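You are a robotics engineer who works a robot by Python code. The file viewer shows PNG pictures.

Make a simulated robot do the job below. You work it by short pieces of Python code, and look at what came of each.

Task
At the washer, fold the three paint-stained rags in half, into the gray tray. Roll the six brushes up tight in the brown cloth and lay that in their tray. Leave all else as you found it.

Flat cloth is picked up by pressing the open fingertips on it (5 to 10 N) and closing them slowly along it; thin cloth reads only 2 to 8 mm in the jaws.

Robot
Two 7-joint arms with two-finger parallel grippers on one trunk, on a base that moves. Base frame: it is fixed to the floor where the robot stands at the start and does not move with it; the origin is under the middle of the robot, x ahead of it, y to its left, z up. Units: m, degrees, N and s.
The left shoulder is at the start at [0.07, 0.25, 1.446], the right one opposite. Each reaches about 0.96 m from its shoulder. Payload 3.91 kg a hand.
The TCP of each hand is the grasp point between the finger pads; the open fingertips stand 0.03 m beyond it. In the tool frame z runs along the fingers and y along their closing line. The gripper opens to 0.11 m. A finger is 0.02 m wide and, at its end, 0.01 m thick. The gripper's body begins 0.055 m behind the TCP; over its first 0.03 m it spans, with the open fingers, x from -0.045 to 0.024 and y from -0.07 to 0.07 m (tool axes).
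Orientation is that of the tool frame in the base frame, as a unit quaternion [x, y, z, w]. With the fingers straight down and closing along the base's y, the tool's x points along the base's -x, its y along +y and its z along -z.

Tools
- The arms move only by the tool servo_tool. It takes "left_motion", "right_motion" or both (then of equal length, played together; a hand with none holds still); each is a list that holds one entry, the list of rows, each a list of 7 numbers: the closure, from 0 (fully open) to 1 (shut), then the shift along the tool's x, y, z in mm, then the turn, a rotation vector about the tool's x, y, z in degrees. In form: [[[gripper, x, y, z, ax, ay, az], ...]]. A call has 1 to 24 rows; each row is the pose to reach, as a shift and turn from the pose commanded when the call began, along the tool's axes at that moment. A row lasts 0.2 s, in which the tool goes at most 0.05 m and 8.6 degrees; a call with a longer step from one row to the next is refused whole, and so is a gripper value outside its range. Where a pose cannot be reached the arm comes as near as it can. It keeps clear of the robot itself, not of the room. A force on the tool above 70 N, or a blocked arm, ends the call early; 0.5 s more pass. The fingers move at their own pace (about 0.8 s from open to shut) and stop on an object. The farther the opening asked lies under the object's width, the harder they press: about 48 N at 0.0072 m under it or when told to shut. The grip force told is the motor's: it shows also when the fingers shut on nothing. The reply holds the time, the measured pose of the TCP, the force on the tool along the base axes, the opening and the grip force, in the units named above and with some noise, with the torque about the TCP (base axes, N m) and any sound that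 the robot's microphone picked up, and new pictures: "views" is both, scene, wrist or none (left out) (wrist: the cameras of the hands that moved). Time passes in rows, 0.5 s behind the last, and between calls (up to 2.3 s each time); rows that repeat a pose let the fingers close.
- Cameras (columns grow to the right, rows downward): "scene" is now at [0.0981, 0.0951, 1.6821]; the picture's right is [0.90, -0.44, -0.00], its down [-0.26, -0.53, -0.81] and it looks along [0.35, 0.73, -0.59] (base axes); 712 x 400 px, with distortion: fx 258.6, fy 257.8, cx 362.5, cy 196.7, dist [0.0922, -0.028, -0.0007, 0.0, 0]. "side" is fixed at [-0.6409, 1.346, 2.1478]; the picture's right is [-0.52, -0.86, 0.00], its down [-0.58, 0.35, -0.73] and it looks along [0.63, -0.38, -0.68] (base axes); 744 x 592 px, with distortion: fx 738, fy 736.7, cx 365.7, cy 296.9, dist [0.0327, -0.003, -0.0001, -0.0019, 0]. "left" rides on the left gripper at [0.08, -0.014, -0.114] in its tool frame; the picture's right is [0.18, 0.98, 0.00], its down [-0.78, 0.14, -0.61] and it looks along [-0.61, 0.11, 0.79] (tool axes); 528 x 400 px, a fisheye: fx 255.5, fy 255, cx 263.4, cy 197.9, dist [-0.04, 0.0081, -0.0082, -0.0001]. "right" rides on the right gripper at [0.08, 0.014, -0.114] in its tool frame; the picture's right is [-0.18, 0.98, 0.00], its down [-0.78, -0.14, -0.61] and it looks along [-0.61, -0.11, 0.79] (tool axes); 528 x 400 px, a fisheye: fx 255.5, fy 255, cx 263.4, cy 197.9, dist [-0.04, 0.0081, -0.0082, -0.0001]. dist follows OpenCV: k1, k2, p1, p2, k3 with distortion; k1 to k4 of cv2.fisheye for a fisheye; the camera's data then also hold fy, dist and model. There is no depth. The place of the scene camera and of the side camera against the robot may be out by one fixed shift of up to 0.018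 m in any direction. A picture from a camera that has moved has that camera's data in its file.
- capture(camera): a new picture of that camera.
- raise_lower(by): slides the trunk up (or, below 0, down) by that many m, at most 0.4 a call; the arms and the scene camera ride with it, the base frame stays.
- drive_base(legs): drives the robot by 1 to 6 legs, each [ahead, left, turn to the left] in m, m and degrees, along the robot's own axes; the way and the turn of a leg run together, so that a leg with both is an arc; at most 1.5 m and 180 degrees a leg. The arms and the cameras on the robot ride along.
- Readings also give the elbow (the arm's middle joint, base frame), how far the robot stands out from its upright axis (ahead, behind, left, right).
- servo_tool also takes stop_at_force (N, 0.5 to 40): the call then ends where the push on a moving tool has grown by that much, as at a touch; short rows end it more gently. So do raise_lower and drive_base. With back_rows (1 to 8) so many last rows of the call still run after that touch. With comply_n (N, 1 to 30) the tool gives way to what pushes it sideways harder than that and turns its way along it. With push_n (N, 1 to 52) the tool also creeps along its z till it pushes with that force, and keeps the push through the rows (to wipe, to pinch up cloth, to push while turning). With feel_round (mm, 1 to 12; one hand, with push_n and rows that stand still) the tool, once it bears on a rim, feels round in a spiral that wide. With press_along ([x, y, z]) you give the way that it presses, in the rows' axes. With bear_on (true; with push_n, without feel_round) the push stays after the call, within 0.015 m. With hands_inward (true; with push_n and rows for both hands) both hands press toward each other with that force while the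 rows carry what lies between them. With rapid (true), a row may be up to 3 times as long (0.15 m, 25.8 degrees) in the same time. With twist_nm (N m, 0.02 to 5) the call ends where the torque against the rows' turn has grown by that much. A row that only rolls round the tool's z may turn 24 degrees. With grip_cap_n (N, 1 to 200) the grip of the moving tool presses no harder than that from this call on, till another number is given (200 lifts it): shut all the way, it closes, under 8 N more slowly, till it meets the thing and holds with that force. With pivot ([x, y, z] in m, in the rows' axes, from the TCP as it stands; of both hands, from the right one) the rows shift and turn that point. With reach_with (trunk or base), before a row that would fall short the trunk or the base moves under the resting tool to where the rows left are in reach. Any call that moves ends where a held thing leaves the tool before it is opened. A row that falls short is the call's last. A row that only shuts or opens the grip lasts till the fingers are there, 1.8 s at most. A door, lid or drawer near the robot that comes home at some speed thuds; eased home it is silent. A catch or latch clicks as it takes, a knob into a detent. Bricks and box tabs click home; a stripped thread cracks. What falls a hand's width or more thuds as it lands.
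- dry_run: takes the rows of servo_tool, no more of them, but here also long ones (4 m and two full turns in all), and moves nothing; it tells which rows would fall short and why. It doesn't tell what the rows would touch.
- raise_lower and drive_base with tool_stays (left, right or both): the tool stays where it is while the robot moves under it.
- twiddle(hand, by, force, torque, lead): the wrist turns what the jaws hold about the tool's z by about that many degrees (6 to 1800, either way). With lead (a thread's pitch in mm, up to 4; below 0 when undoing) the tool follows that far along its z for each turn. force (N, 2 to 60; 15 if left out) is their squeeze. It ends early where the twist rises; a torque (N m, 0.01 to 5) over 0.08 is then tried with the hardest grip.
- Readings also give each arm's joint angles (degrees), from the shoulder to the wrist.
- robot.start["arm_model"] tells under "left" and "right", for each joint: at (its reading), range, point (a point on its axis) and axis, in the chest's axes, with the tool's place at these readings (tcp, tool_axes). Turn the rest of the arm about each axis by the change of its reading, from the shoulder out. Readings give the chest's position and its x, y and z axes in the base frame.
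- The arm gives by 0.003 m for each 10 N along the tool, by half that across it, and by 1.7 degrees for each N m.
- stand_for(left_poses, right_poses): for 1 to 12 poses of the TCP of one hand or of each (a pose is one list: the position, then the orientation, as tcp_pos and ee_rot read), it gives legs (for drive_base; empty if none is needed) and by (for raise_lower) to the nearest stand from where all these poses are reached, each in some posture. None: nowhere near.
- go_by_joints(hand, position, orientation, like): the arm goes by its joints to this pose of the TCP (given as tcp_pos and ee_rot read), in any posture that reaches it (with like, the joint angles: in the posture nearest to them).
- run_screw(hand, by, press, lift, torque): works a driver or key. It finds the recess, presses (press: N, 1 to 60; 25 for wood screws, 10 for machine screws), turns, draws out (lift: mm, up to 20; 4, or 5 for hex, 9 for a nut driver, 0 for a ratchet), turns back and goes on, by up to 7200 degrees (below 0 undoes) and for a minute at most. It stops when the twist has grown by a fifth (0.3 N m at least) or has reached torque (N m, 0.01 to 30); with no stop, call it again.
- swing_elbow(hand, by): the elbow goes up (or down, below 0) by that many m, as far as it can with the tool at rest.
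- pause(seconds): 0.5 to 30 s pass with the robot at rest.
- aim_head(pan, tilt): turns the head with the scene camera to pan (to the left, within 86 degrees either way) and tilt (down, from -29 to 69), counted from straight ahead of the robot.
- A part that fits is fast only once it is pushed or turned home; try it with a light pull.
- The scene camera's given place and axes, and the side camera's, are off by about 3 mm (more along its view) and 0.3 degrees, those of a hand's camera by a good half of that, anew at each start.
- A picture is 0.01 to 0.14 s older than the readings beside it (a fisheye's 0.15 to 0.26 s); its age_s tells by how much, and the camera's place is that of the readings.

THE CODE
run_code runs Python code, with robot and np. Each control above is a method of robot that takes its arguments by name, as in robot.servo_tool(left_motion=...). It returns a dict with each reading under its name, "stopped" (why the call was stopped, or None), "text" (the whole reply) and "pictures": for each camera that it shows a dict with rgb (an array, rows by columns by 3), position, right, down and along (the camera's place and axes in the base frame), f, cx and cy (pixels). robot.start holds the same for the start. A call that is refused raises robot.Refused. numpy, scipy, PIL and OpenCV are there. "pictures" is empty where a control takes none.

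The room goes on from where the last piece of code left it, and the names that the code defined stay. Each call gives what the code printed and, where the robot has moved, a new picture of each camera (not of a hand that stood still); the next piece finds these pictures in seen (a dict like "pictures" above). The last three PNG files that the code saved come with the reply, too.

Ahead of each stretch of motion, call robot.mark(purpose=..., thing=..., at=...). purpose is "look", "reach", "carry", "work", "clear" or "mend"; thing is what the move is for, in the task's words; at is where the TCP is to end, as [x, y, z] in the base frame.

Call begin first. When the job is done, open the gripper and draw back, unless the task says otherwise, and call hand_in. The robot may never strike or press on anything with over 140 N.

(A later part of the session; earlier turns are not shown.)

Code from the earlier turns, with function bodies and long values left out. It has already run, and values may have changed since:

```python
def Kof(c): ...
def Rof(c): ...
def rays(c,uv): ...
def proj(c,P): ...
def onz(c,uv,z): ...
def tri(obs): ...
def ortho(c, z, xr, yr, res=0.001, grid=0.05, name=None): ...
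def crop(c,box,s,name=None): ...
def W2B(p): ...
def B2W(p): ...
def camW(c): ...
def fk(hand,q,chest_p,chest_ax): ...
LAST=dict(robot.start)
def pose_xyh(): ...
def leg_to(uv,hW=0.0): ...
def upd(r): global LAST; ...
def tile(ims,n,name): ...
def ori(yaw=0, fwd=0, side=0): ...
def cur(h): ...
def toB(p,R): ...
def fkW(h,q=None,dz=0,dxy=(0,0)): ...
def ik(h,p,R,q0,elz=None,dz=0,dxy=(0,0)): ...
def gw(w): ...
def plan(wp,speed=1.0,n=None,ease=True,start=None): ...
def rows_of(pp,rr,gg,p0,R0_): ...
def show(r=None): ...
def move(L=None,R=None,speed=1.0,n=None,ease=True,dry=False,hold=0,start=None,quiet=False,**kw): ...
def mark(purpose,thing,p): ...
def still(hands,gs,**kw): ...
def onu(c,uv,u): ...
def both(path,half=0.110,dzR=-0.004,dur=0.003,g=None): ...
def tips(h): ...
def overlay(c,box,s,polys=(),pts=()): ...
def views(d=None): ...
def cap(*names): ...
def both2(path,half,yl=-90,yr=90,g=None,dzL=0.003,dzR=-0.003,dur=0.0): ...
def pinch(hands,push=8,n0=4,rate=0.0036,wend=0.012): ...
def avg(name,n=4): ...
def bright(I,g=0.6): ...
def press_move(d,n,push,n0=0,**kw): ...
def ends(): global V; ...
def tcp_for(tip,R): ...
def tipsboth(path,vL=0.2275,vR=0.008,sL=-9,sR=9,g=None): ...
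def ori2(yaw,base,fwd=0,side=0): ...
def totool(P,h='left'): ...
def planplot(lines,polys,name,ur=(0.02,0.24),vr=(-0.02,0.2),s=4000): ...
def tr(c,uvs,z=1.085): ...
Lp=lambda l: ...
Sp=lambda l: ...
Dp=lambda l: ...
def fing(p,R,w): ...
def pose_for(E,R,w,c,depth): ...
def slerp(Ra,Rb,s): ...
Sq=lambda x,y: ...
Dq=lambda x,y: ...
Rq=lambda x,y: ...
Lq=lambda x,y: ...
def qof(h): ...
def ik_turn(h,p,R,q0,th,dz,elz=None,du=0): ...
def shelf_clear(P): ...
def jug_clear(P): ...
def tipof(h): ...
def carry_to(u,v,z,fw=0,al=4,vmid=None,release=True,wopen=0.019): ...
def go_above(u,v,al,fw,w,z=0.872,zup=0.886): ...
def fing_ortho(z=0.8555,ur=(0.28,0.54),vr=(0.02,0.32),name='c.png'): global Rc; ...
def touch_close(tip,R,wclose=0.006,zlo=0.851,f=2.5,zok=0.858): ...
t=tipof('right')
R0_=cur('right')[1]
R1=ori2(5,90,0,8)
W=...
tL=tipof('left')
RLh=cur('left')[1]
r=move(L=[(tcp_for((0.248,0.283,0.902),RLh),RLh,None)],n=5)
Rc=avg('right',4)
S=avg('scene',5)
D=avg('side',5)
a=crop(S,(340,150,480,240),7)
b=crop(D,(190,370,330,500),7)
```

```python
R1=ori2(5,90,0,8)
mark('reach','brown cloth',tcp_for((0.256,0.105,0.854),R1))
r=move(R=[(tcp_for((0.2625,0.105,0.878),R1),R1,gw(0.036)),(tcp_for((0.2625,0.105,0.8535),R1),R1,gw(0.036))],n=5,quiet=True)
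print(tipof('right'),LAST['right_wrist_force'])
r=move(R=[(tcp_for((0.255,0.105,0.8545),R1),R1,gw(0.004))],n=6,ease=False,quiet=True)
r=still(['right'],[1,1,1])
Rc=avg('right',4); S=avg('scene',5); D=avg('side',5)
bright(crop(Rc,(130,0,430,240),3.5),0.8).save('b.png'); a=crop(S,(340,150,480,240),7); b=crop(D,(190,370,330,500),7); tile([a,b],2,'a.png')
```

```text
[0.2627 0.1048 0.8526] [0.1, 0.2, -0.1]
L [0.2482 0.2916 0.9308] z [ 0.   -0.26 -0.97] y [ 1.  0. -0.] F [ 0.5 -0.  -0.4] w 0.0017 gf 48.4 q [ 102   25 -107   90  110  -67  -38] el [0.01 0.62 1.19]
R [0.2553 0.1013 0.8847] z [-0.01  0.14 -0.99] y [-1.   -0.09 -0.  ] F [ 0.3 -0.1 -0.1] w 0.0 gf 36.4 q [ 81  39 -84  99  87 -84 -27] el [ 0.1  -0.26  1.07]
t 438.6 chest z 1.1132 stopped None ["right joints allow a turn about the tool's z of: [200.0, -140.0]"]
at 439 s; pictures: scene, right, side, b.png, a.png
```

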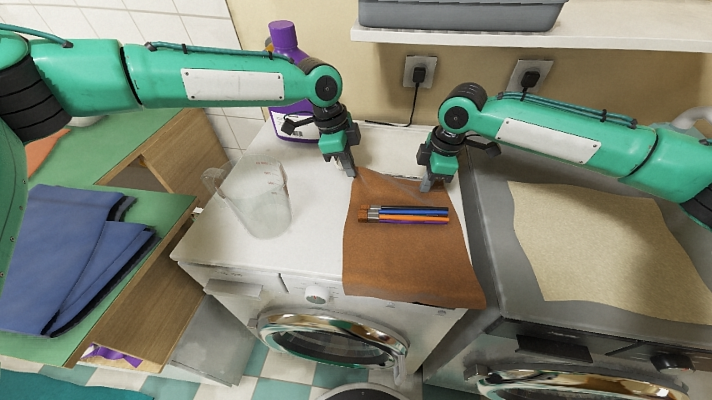

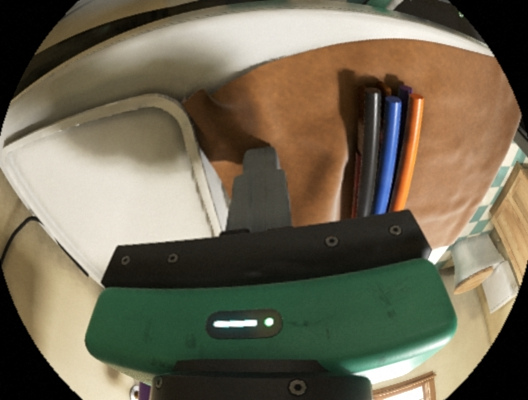

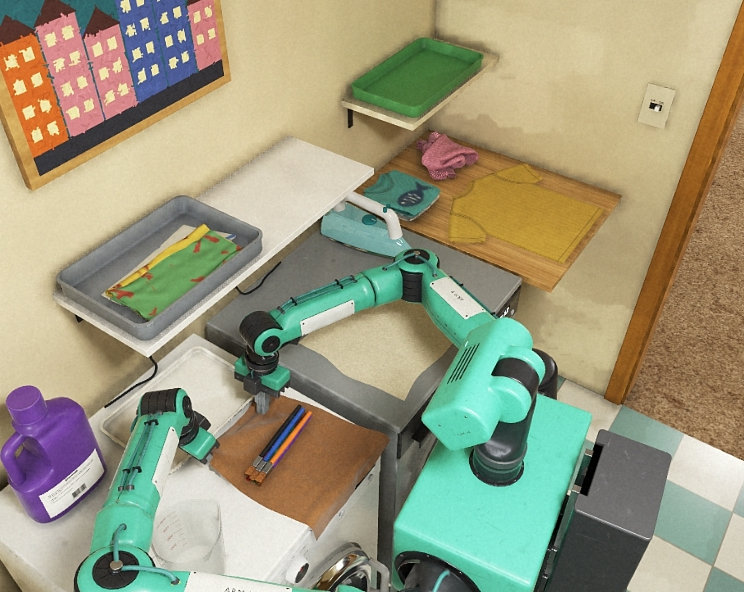

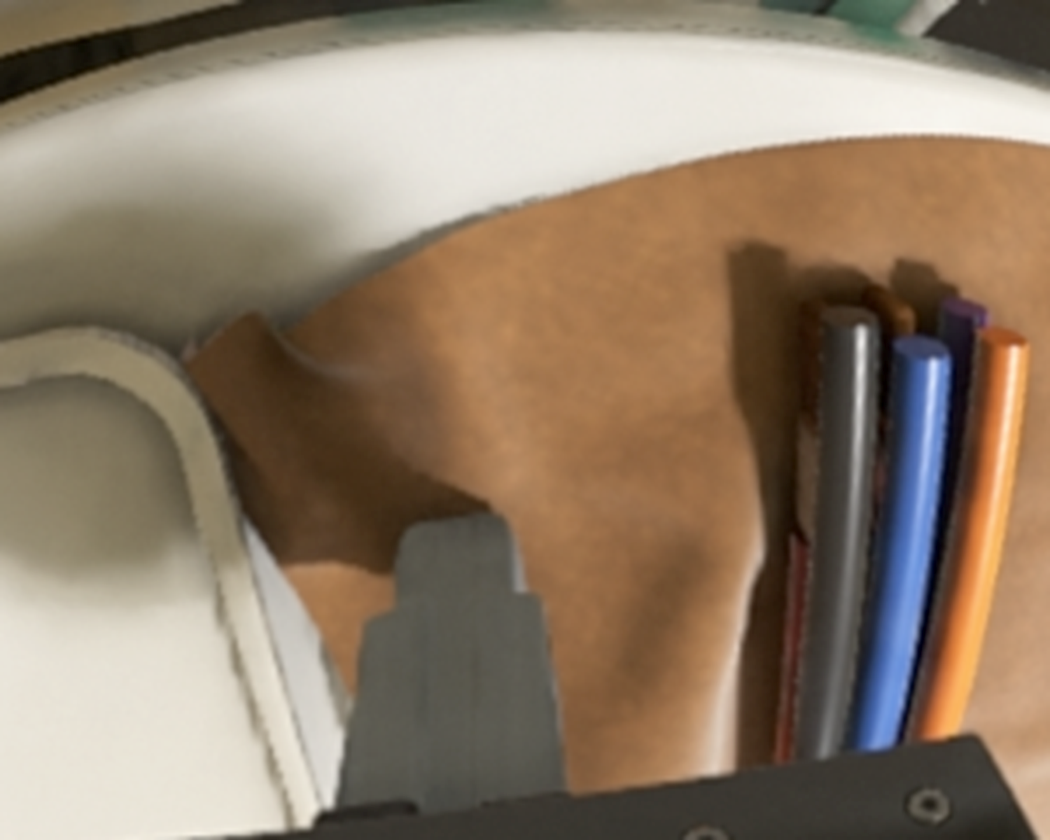

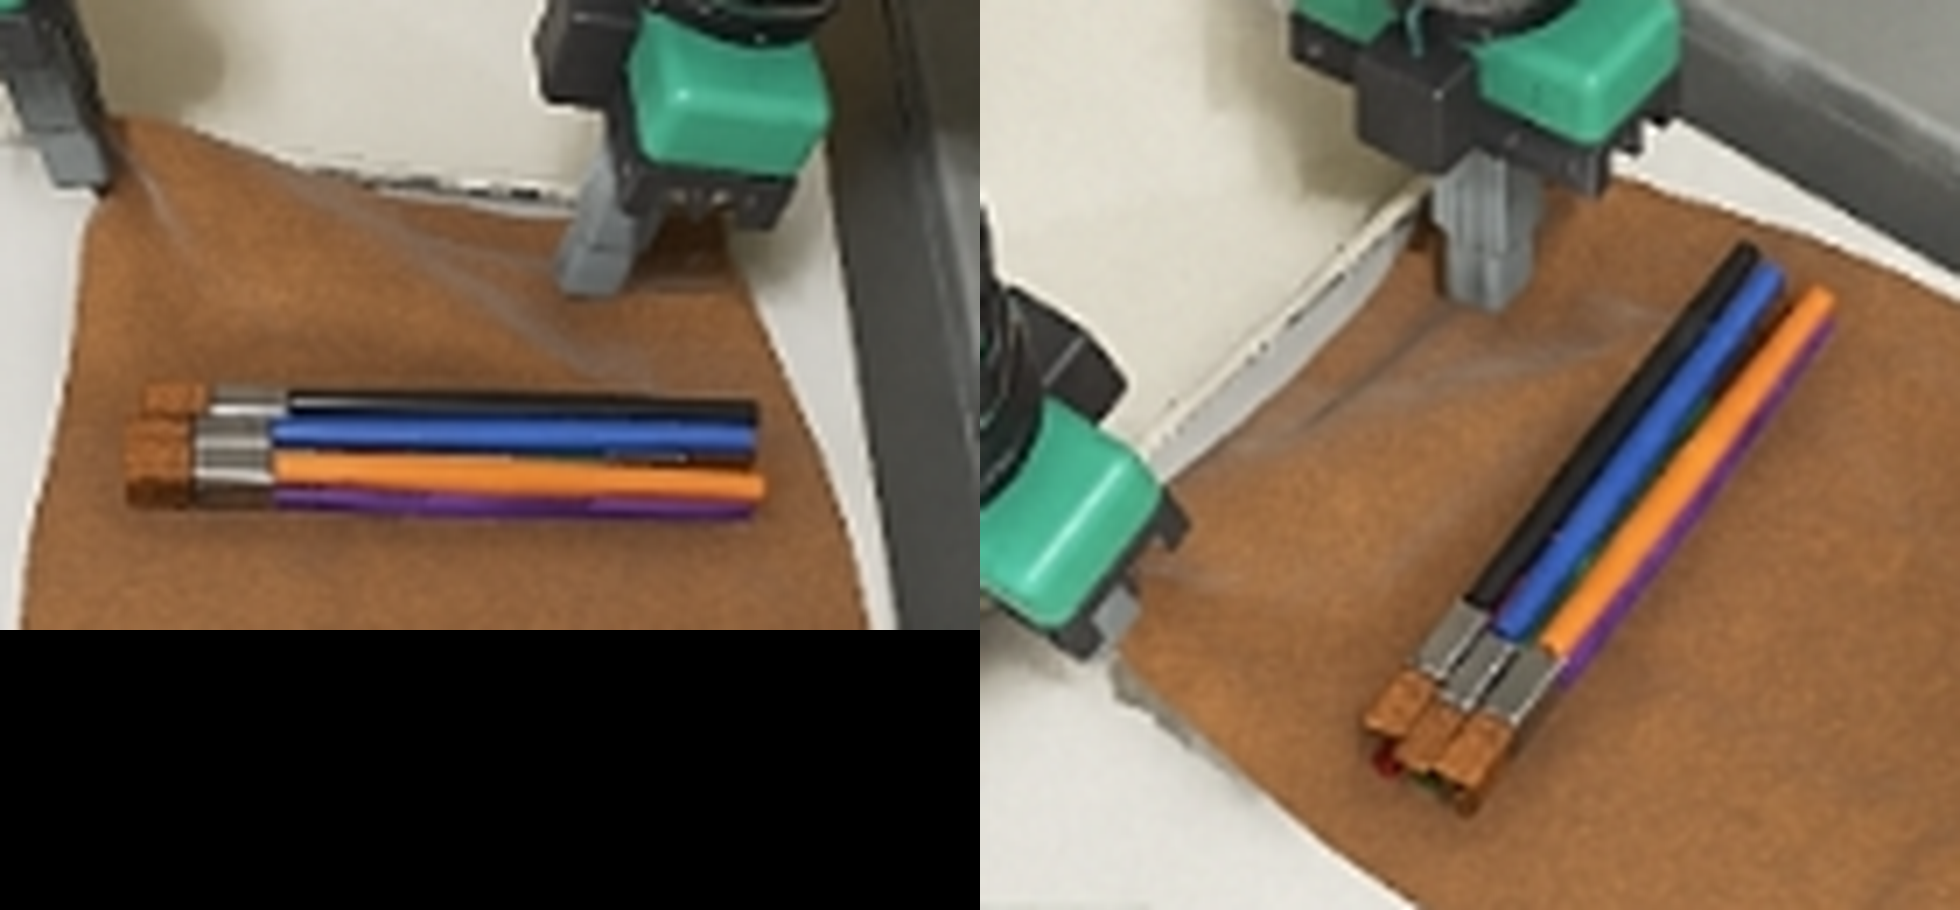

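```python
RL1=ori(-90,12,-15)
mark('mend','brown cloth',tcp_for((0.268,0.115,0.90),R1))
a=dict(R=[(tcp_for((0.258,0.106,0.878),R1),R1,gw(0.01)),(tcp_for((0.270,0.112,0.903),R1),R1,gw(0.03))],L=[(tcp_for((0.246,0.283,0.904),RLh),RLh,None),(tcp_for((0.229,0.283,0.922),RL1),RL1,None)])
r=move(n=7,**a)
Rc=avg('right',4); S=avg('scene',5); D=avg('side',5)
bright(crop(Rc,(130,0,430,240),3.5),0.8).save('b.png'); a=crop(S,(340,150,480,240),7); b=crop(D,(190,370,330,500),7); tile([a,b],2,'a.png')
ortho(Rc,0.851,(0.12,0.32),(0.0,0.26),0.0003,0.02,'c.png')
```

```text
L [0.2224 0.2906 0.9507] z [ 0.2  -0.26 -0.94] y [ 0.98 -0.    0.21] F [ 0.6 -0.1 -0.7] w 0.0017 gf 48.0 q [ 108   30 -109  103   99  -58  -28] el [-0.01  0.65  1.21]
R [0.2713 0.1077 0.9328] z [-0.01  0.14 -0.99] y [-1.   -0.09  0.  ] F [ 0.1 -0.1 -0.3] w 0.031 gf 0.1 q [ 86  37 -83  96  91 -88 -28] el [ 0.11 -0.25  1.09]
t 440.6 chest z 1.1113 stopped None ["left joints allow a turn about the tool's z of: [140.0, -220.0]", "right joints allow a turn about the tool's z of: [200.0, -140.0]"]
at 441 s; pictures: scene, right, left, side, b.png, a.png, c.png
```

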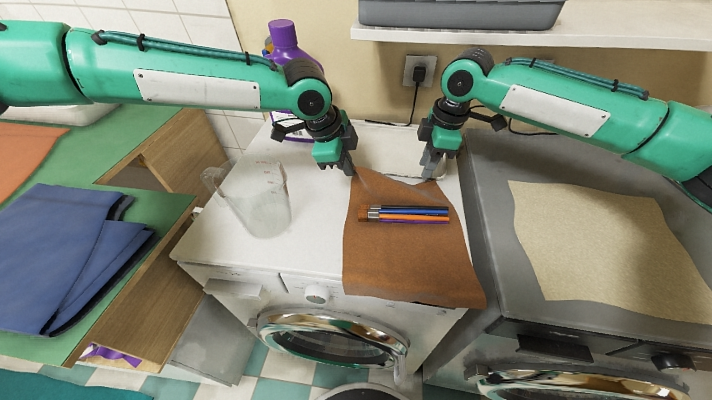

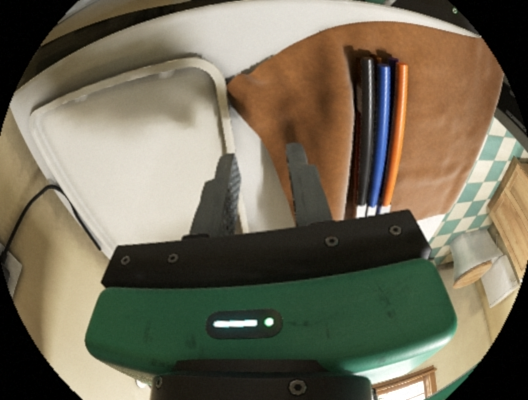

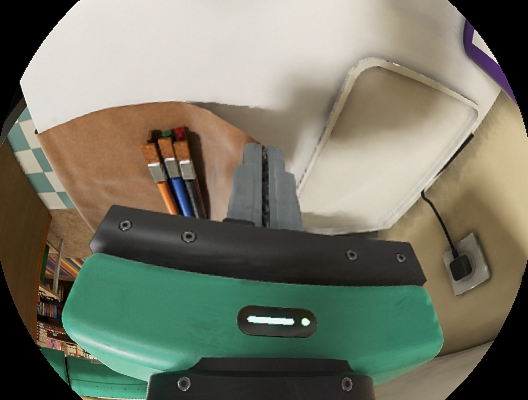

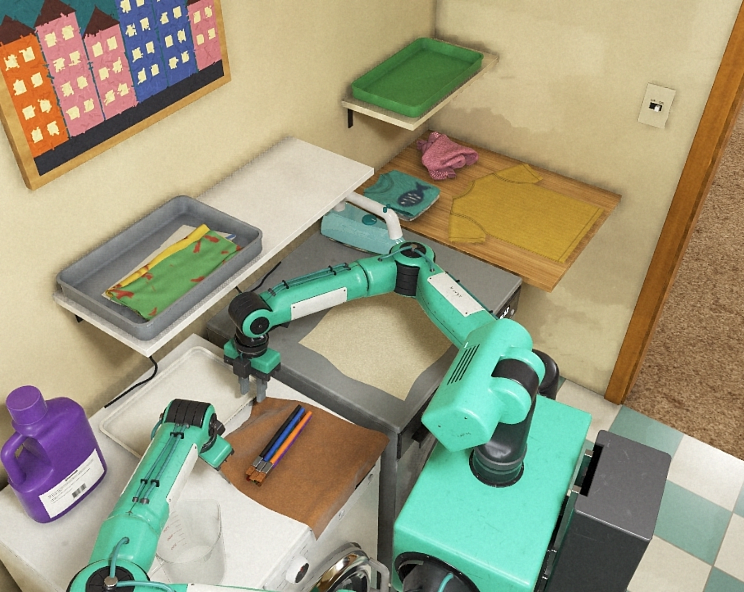

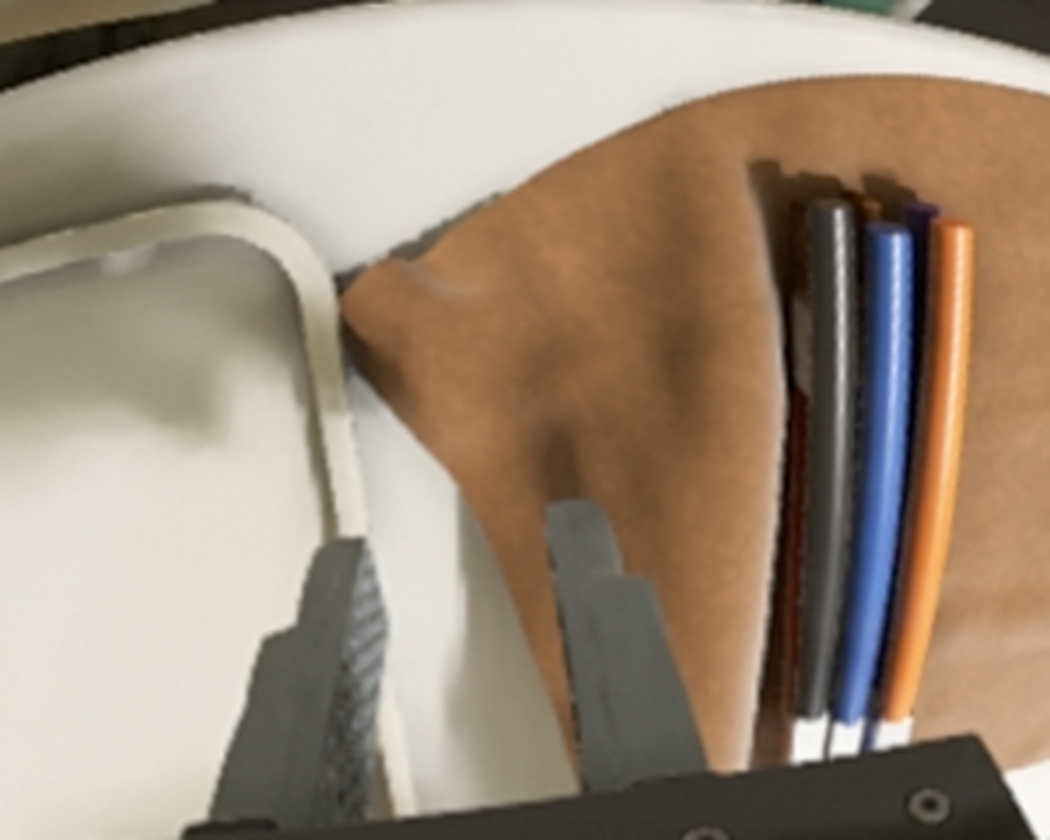

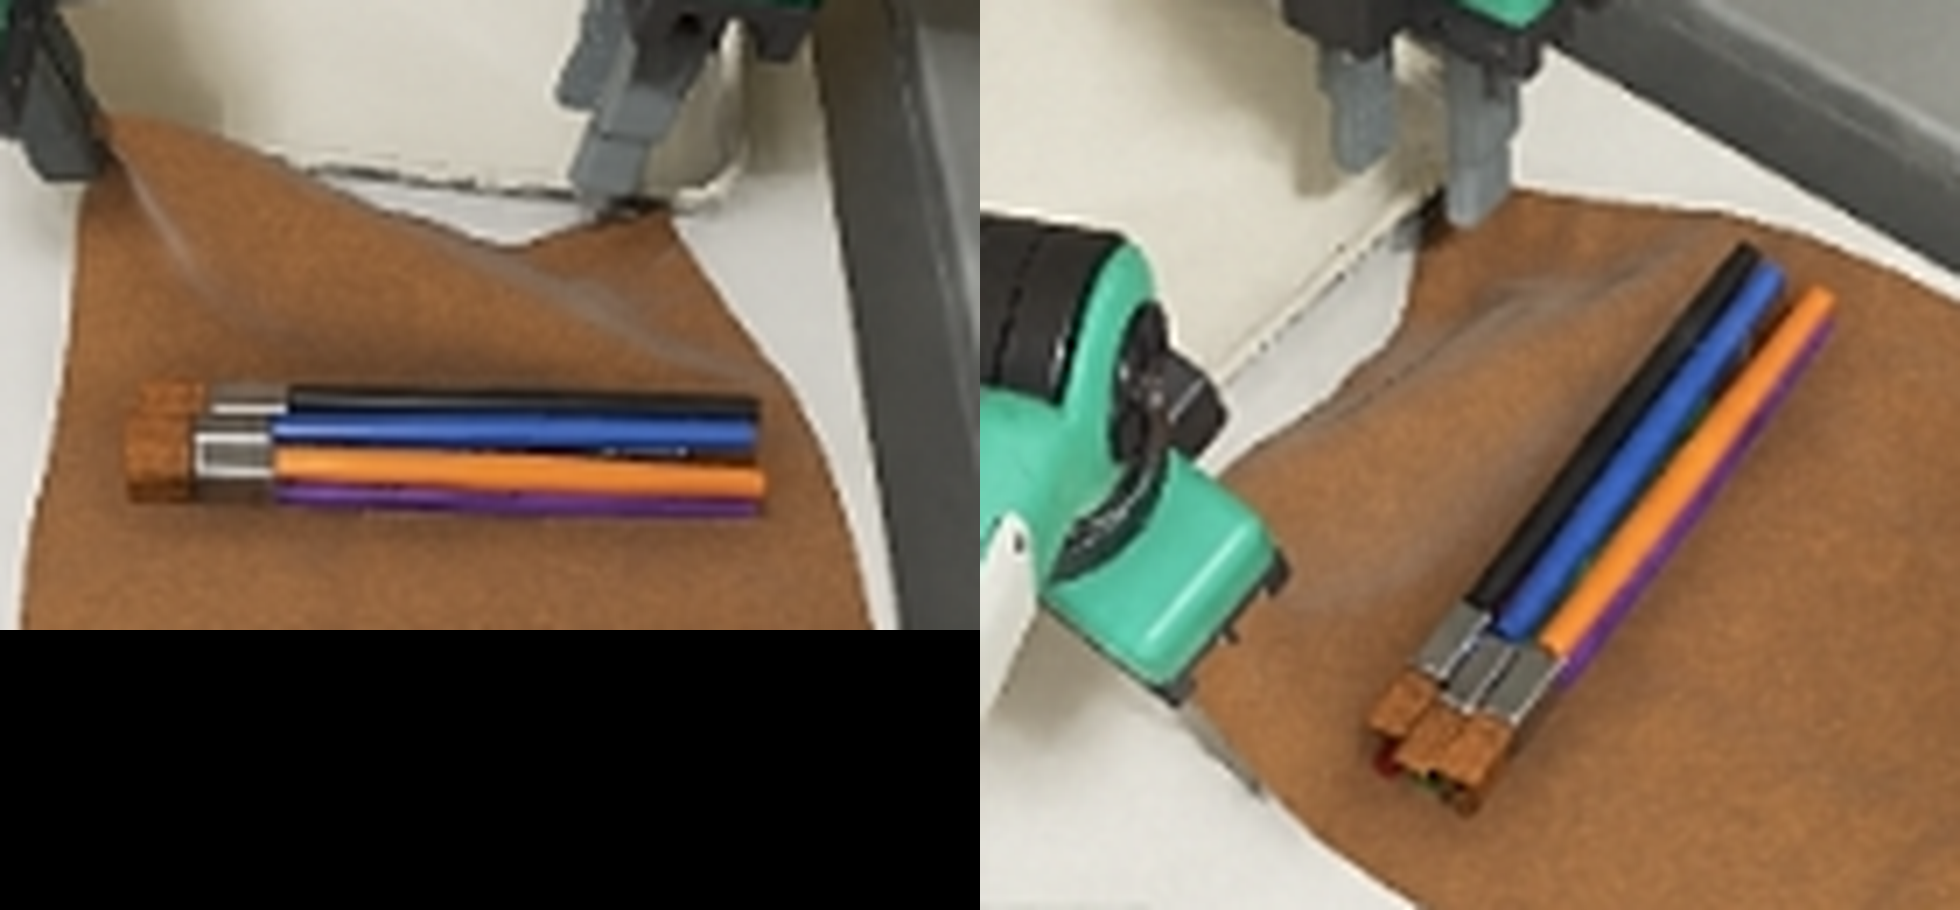

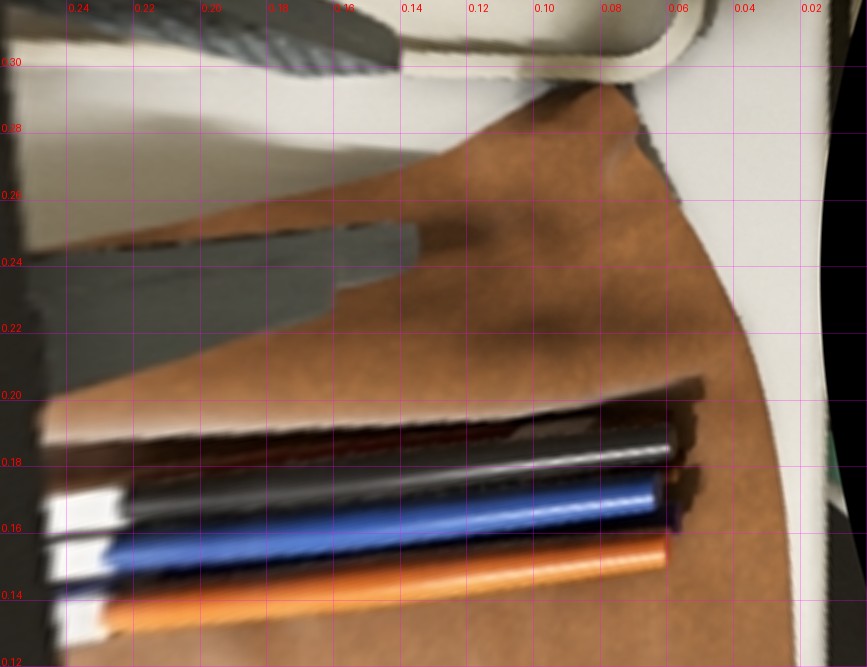

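```python
Rq=lambda x,y:(130+x/3.5,y/3.5); Dq=lambda x,y:(190+(x-980)/7,370+y/7); Sq=lambda x,y:(340+x/7,150+y/7)
eR=[Rq(*p) for p in [(342,300),(400,410),(455,478),(480,530),(505,585),(530,645),(555,712),(580,780)]]
eD=np.array([Dq(*p) for p in [(1418,245),(1408,290),(1400,325),(1380,350),(1350,375),(1310,410),(1270,440),(1228,465)]])
def dense(a,n=40): return np.vstack([np.linspace(a[i],a[i+1],n,endpoint=False) for i in range(len(a)-1)])
dD=dense(eD,10)
for uv in eR[1:]:
    best=min(((sum(tri([(Rc,uv),(D,tuple(q))])[1]),tuple(q)) for q in dD))
    print(tri([(Rc,uv),(D,best[1])]))
# ridge silhouette from the scene camera against the tension line
rid=[Sq(*p) for p in [(200,135),(280,170),(360,207),(440,232),(510,248)]]
for uv in rid: print([np.ravel(onu(S,uv,u)).round(3) for u in (0.225,0.24,0.26)])
```

```text
(array([0.2882, 0.1179, 0.8289]), [0.0012, 0.0012])
(array([0.2757, 0.1283, 0.8487]), [0.0016, 0.0016])
(array([0.2696, 0.135 , 0.861 ]), [0.0004, 0.0004])
(array([0.2645, 0.1457, 0.8689]), [0.0, 0.0])
(array([0.2598, 0.1588, 0.8765]), [0.0001, 0.0001])
(array([0.2548, 0.1727, 0.8861]), [0.0001, 0.0001])
(array([0.2496, 0.1876, 0.896 ]), [0.0, 0.0])
[array([0.225, 0.241, 0.937]), array([0.24 , 0.242, 0.923]), array([0.26 , 0.244, 0.905])]
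[array([0.225, 0.214, 0.925]), array([0.24 , 0.215, 0.91 ]), array([0.26 , 0.216, 0.892])]
[array([0.225, 0.187, 0.911]), array([0.24 , 0.187, 0.897]), array([0.26 , 0.187, 0.878])]
[array([0.225, 0.161, 0.903]), array([0.24 , 0.159, 0.889]), array([0.26 , 0.158, 0.869])]
[array([0.225, 0.137, 0.899]), array([0.24 , 0.135, 0.884]), array([0.26 , 0.133, 0.864])]
at 441 s; pictures: none, as the robot has not moved
```

```python
RS=ori2(5,90,-35,6)
def far_tip(Ft,R,w): return (tcp_for(np.array(Ft)+R.apply([0,w/2,0]),R),R,gw(w))
print(RS.apply([0,1,0]))
mark('reach','brown cloth',far_tip((0.236,0.19,0.864),RS,0.05)[0])
Rm=slerp(cur('right')[1],RS,0.55)
a=dict(R=[far_tip((0.283,0.15,0.912),Rm,0.045),far_tip((0.271,0.188,0.912),RS,0.05),far_tip((0.254,0.189,0.888),RS,0.05),far_tip((0.2375,0.189,0.8645),RS,0.05)])
r=move(dry=True,**a)
if 'every row' in r['text']: r=move(speed=0.65,**a)
PR,_=fkW('right'); print('shelf',shelf_clear(PR))
Rc=avg('right',4); S=avg('scene',5); D=avg('side',5)
bright(crop(Rc,(130,0,430,260),3.5),0.8).save('b.png'); a=crop(S,(340,130,480,240),7); b=crop(D,(170,350,330,500),6); tile([a,b],2,'a.png')
```

```text
[-0.816  -0.0714  0.5736]
8 rows: every row is in reach
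L [0.2226 0.2907 0.9505] z [ 0.2  -0.26 -0.94] y [ 0.98 -0.    0.21] F [ 0.5  0.1 -0.9] w 0.0017 gf 48.4 q [ 108   30 -109  103   99  -58  -29] el [-0.01  0.65  1.21]
R [0.2702 0.1216 0.9386] z [-0.15  0.12 -0.98] y [-0.99 -0.09  0.14] F [ 0.1 -0.2 -0.1] w 0.0429 gf 0.1 q [ 86  33 -82  90  97 -93 -29] el [ 0.12 -0.22  1.09]
t 441.8 chest z 1.1113 stopped stopped in row 4 (right hand): the arm was blocked; the commanded pose is now the measured one ["right joints allow a turn about the tool's z of: [200.0, -140.0]", 'the right wrist leant on something, up to 19 N', 'stops so far: 1', 'stopped in row 4 (right hand): the arm was blocked; the commanded pose is now the measured one']
shelf 0.046
at 442 s; pictures: scene, right, side, b.png, a.png
```

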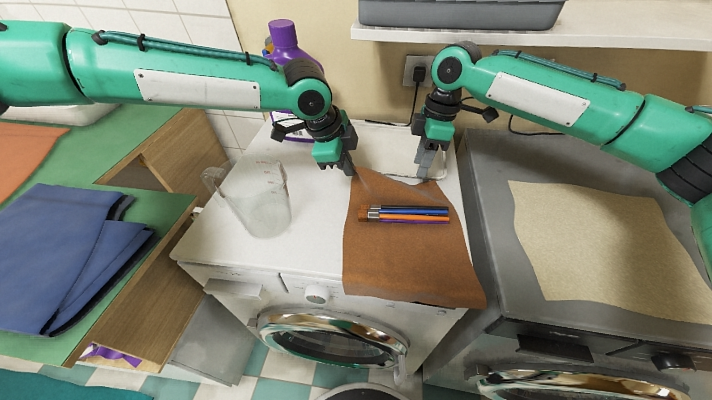

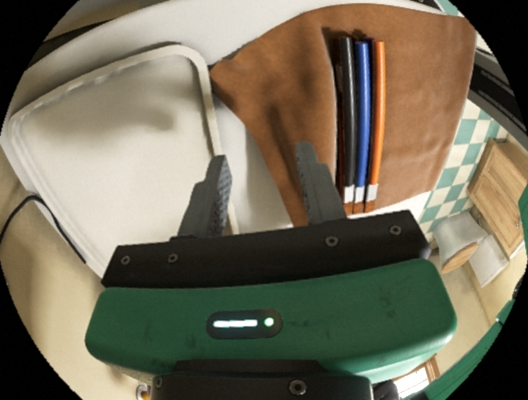

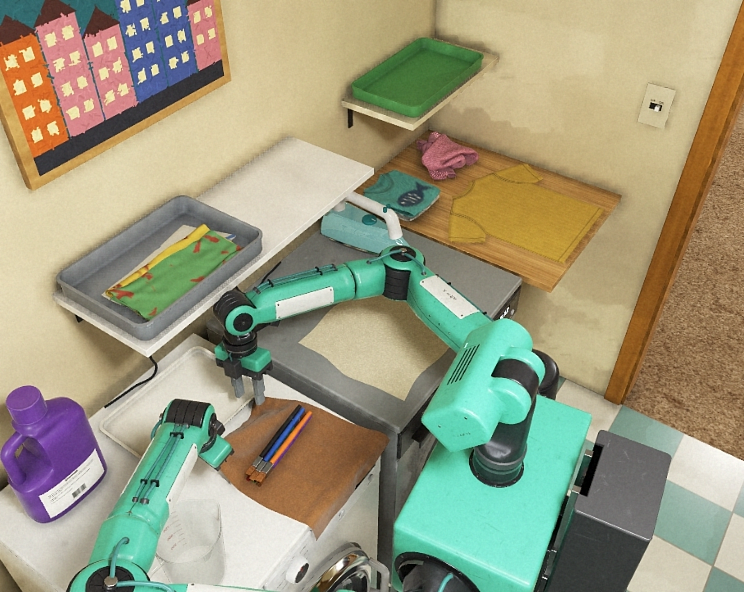

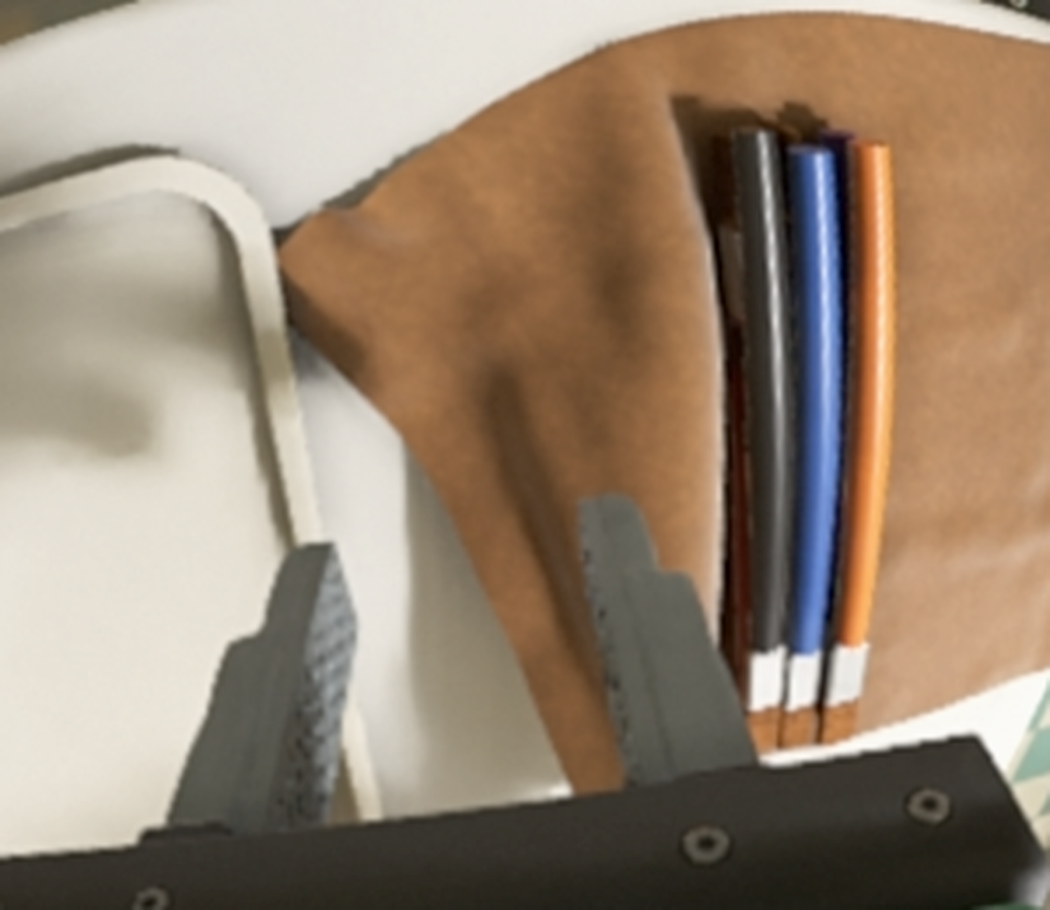

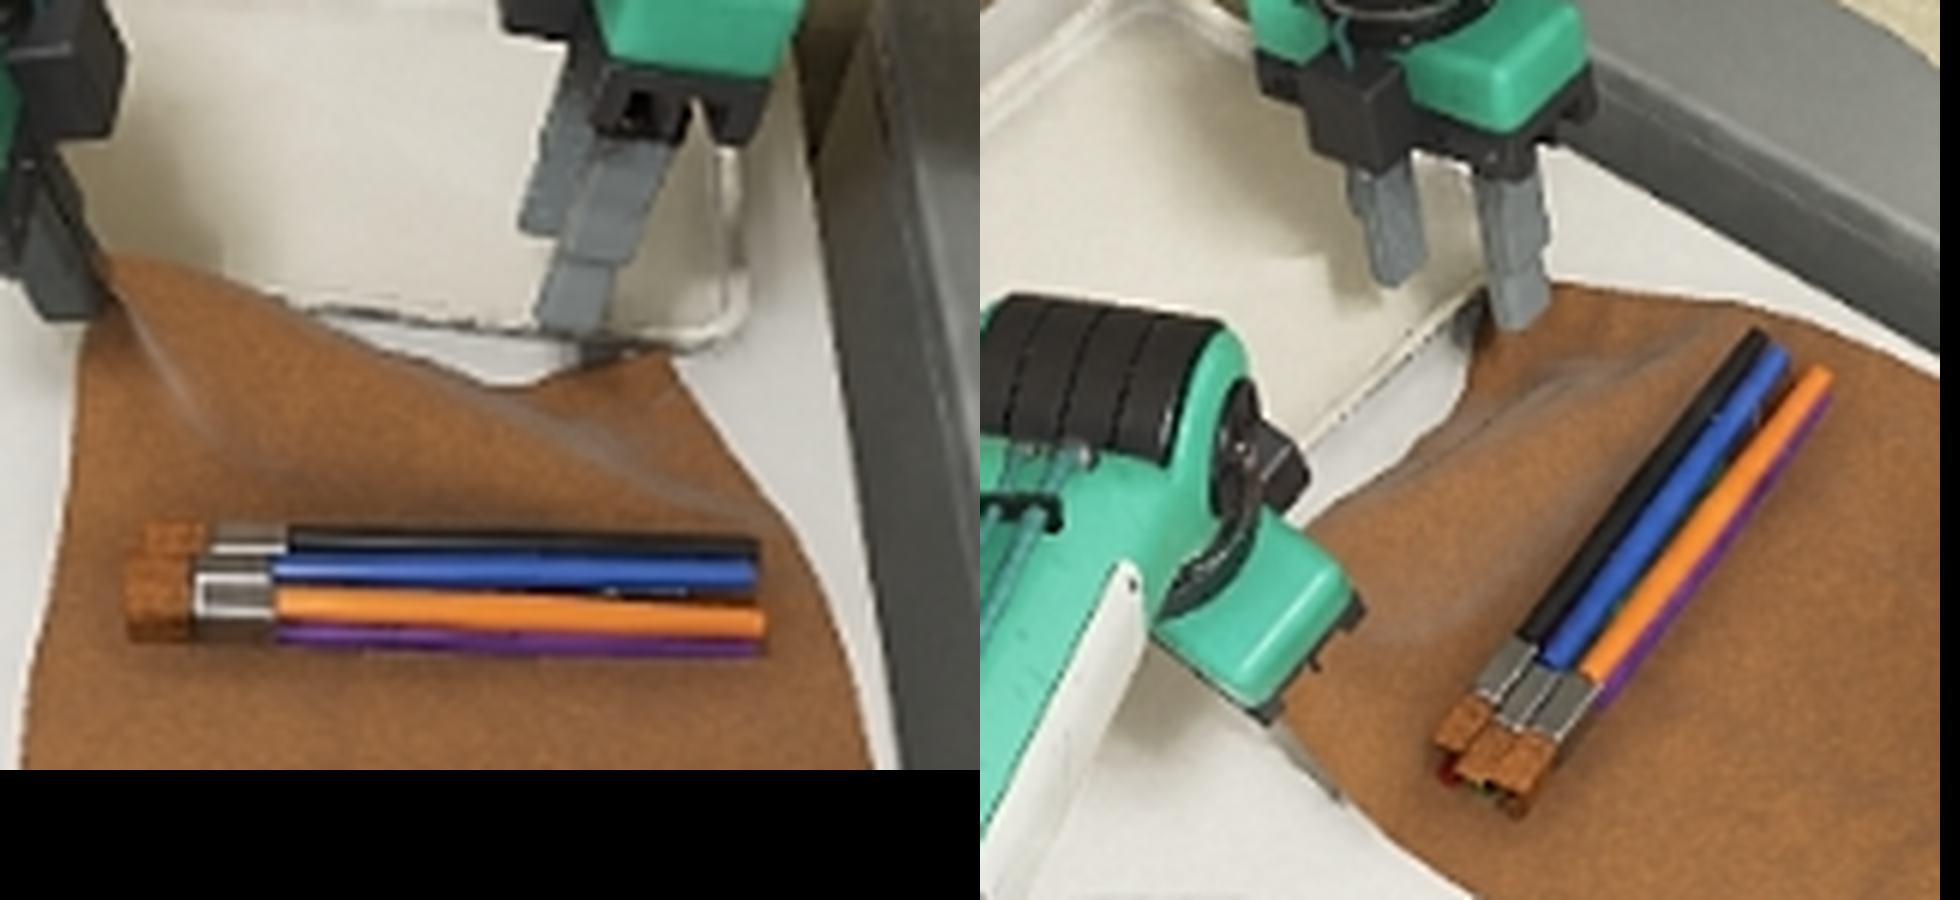

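```python
def wrist_clear(L=None,R=None,**k):
    wp={h:w for h,w in (('left',L),('right',R)) if w}; out=plan(wp,0.3,None,False,None); res={}
    for h,(pp,rr,gg,p0,R0_) in out.items():
        wr=pp-0.19*rr.apply([0,0,1])
        d=np.c_[np.maximum(0.333-wr[:,0],0),np.maximum(wr[:,1]-0.293,0),np.maximum(1.152-wr[:,2],0)]
        res[h]=np.linalg.norm(d,axis=1).round(3)
    return res
RS=ori2(5,90,-38,6)
def tp(t,R,w): return (tcp_for(t,R),R,None if w is None else gw(w))
a=dict(R=[tp((0.255,0.127,0.899),ori2(5,90,-7,19),0.048),tp((0.255,0.15,0.901),ori2(5,90,-22,25),0.05),tp((0.249,0.184,0.915),ori2(5,90,-39,14),0.05),far_tip((0.254,0.189,0.886),RS,0.05),far_tip((0.2365,0.189,0.8645),RS,0.05)])
wc=wrist_clear(**a); print(wc)
mark('mend','brown cloth',a['R'][-1][0])
r=move(dry=True,**a)
if 'every row' in r['text'] and wc['right'][4:].min()>0.058: r=move(speed=0.7,**a)
PR,_=fkW('right'); print('shelf',shelf_clear(PR))
Rc=avg('right',4); S=avg('scene',5); D=avg('side',5)
bright(crop(Rc,(130,0,430,260),3.5),0.8).save('b.png'); a=crop(S,(340,130,480,240),7); b=crop(D,(170,350,330,500),6); tile([a,b],2,'a.png')
```

```text
{'right': array([0.05 , 0.055, 0.06 , 0.063, 0.065, 0.062, 0.06 , 0.059, 0.059, 0.061, 0.063, 0.066, 0.067, 0.066, 0.066, 0.066, 0.066, 0.067, 0.068, 0.07 , 0.07 ,
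       0.071, 0.074, 0.079, 0.088, 0.1  ])}
10 rows: every row is in reach
L [0.2226 0.2911 0.9503] z [ 0.2  -0.26 -0.94] y [ 0.98 -0.    0.21] F [ 0.4  0.  -0.7] w 0.0017 gf 48.1 q [ 108   30 -109  103   99  -58  -28] el [-0.01  0.65  1.21]
R [0.2353 0.1845 0.9042] z [-0.62  0.05 -0.79] y [-0.79 -0.07  0.61] F [ 0.2 -0.1  0. ] w 0.049 gf 0.1 q [  83   19  -87   70  118 -105  -30] el [ 0.14 -0.13  1.07]
t 445.5 chest z 1.1113 stopped None ["right joints allow a turn about the tool's z of: [220.0, -140.0]", 'stops so far: 1']
shelf 0.095
at 446 s; pictures: scene, right, side, b.png, a.png
```

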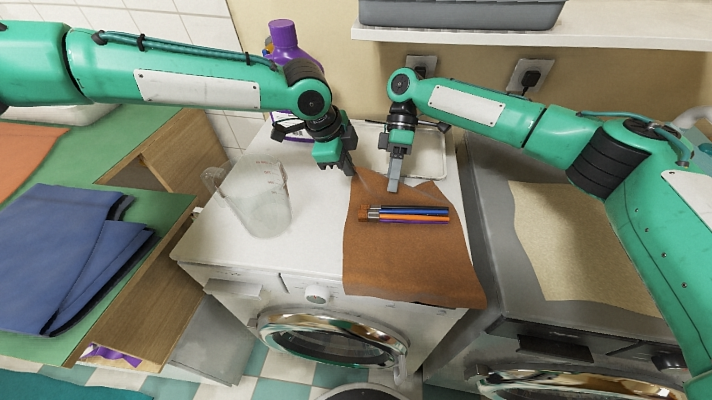

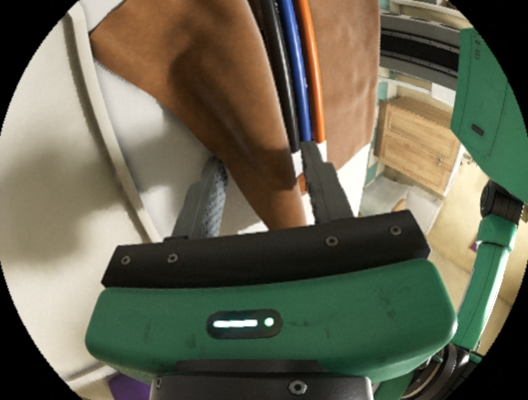

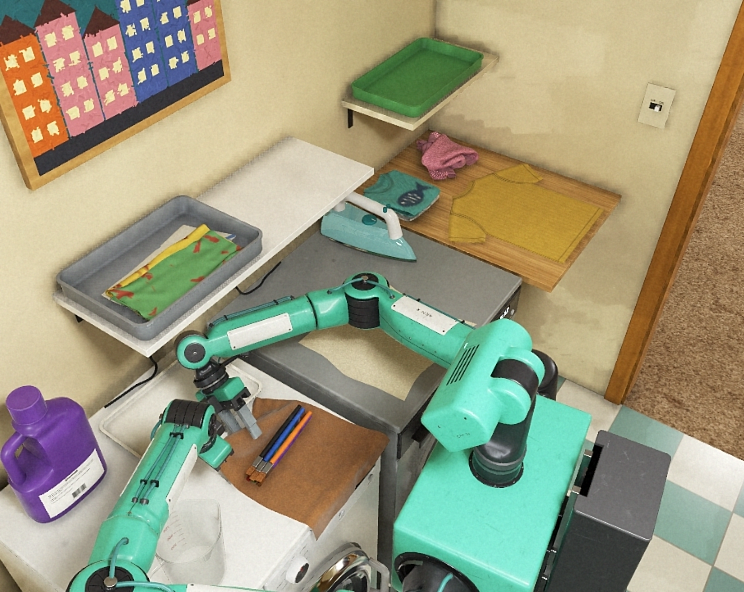

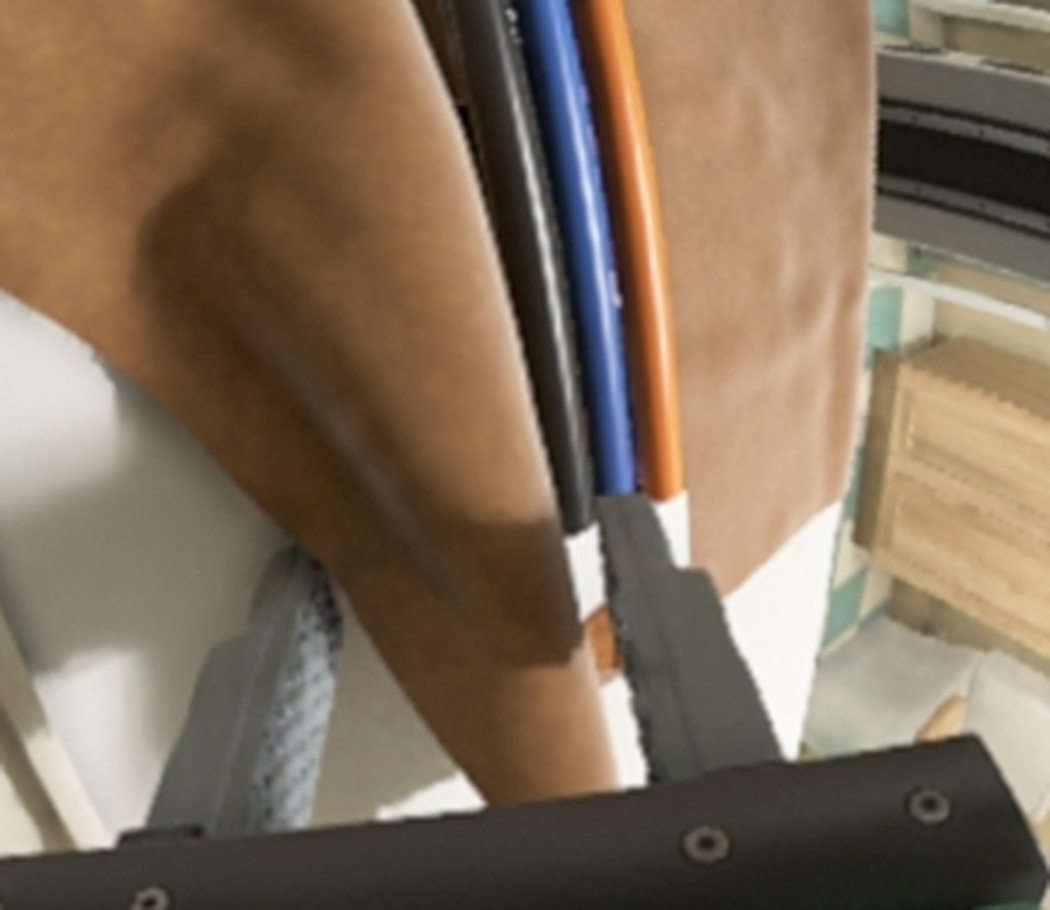

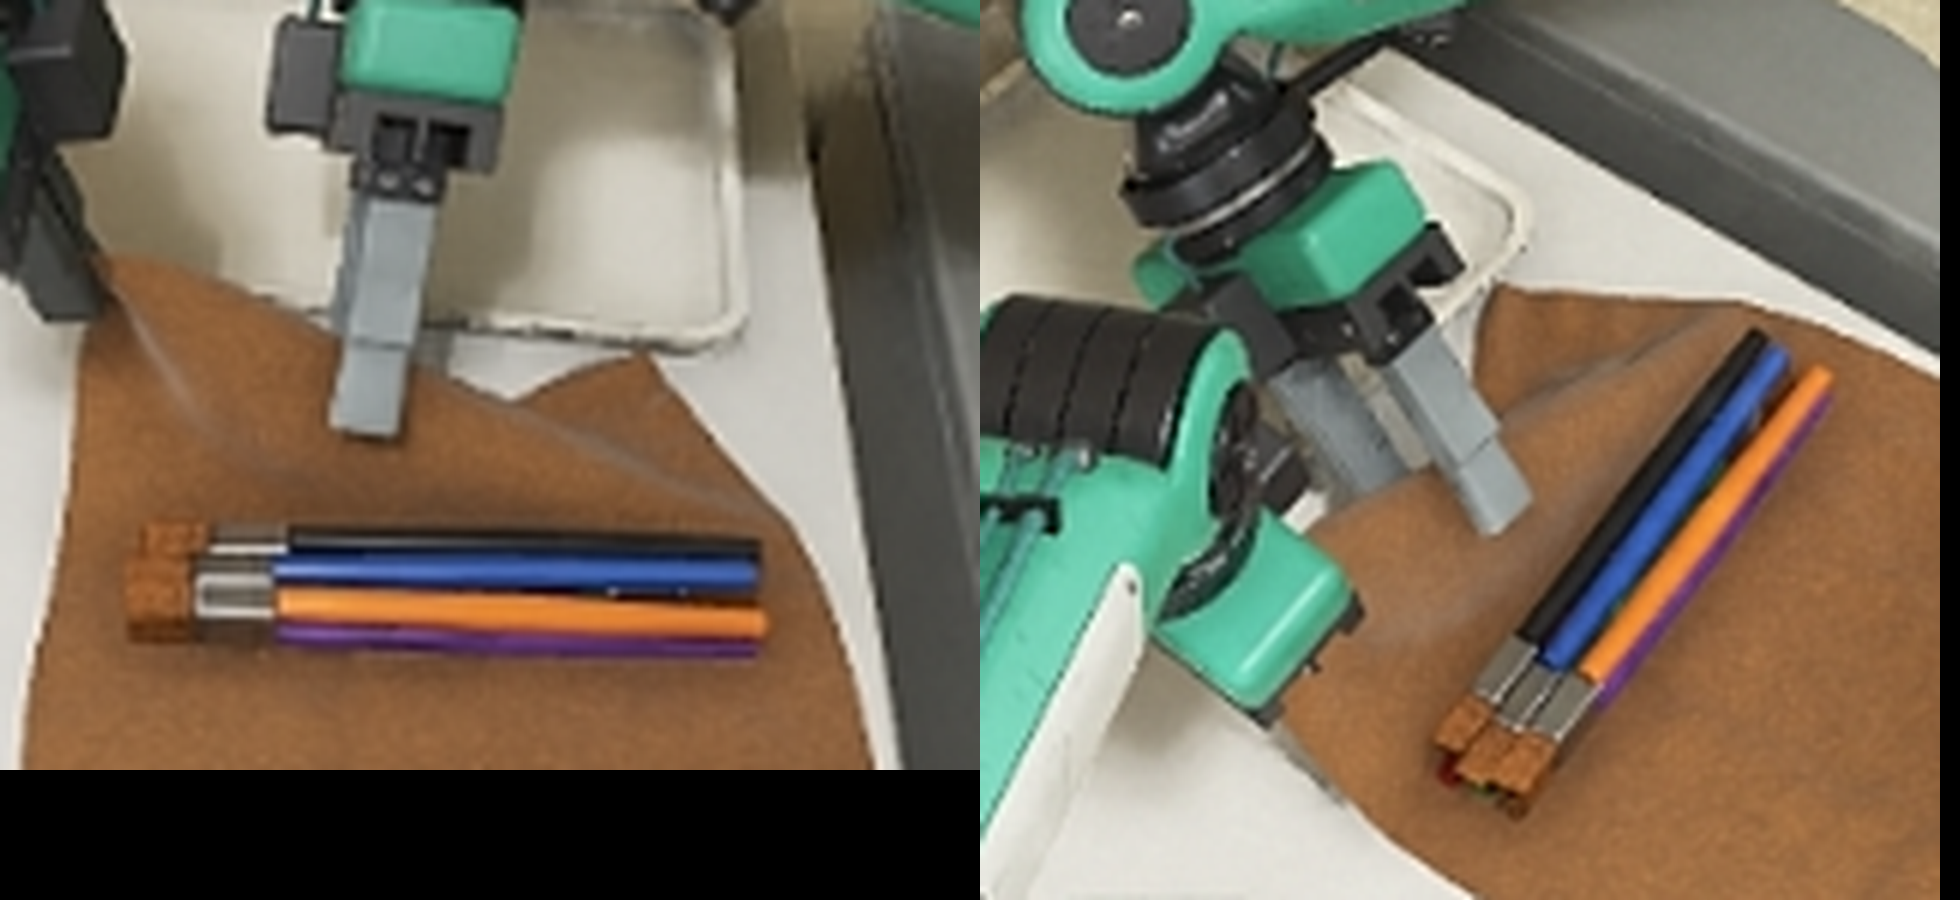

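```python
old=np.array([[0.2757,0.1283,0.851],[0.2696,0.135,0.861],[0.2645,0.1457,0.8689],[0.2598,0.1588,0.8765],[0.2548,0.1727,0.8861],[0.2496,0.1876,0.896],[0.243,0.21,0.91]])
p,R=cur('right')
fing=np.array([p+R.apply([x,-0.0245,z]) for x,z in [(0.01,-0.03),(0.01,0.03),(-0.01,0.03),(-0.01,-0.03)]])
I=overlay(Rc,(120,40,340,250),5,polys=[old,fing]); bright(I,0.75).save('a.png')
Lc=avg('left',4); crop(Lc,(100,60,400,260),3.5,'b.png')
```

```text
at 446 s; pictures: a.png, b.png
```

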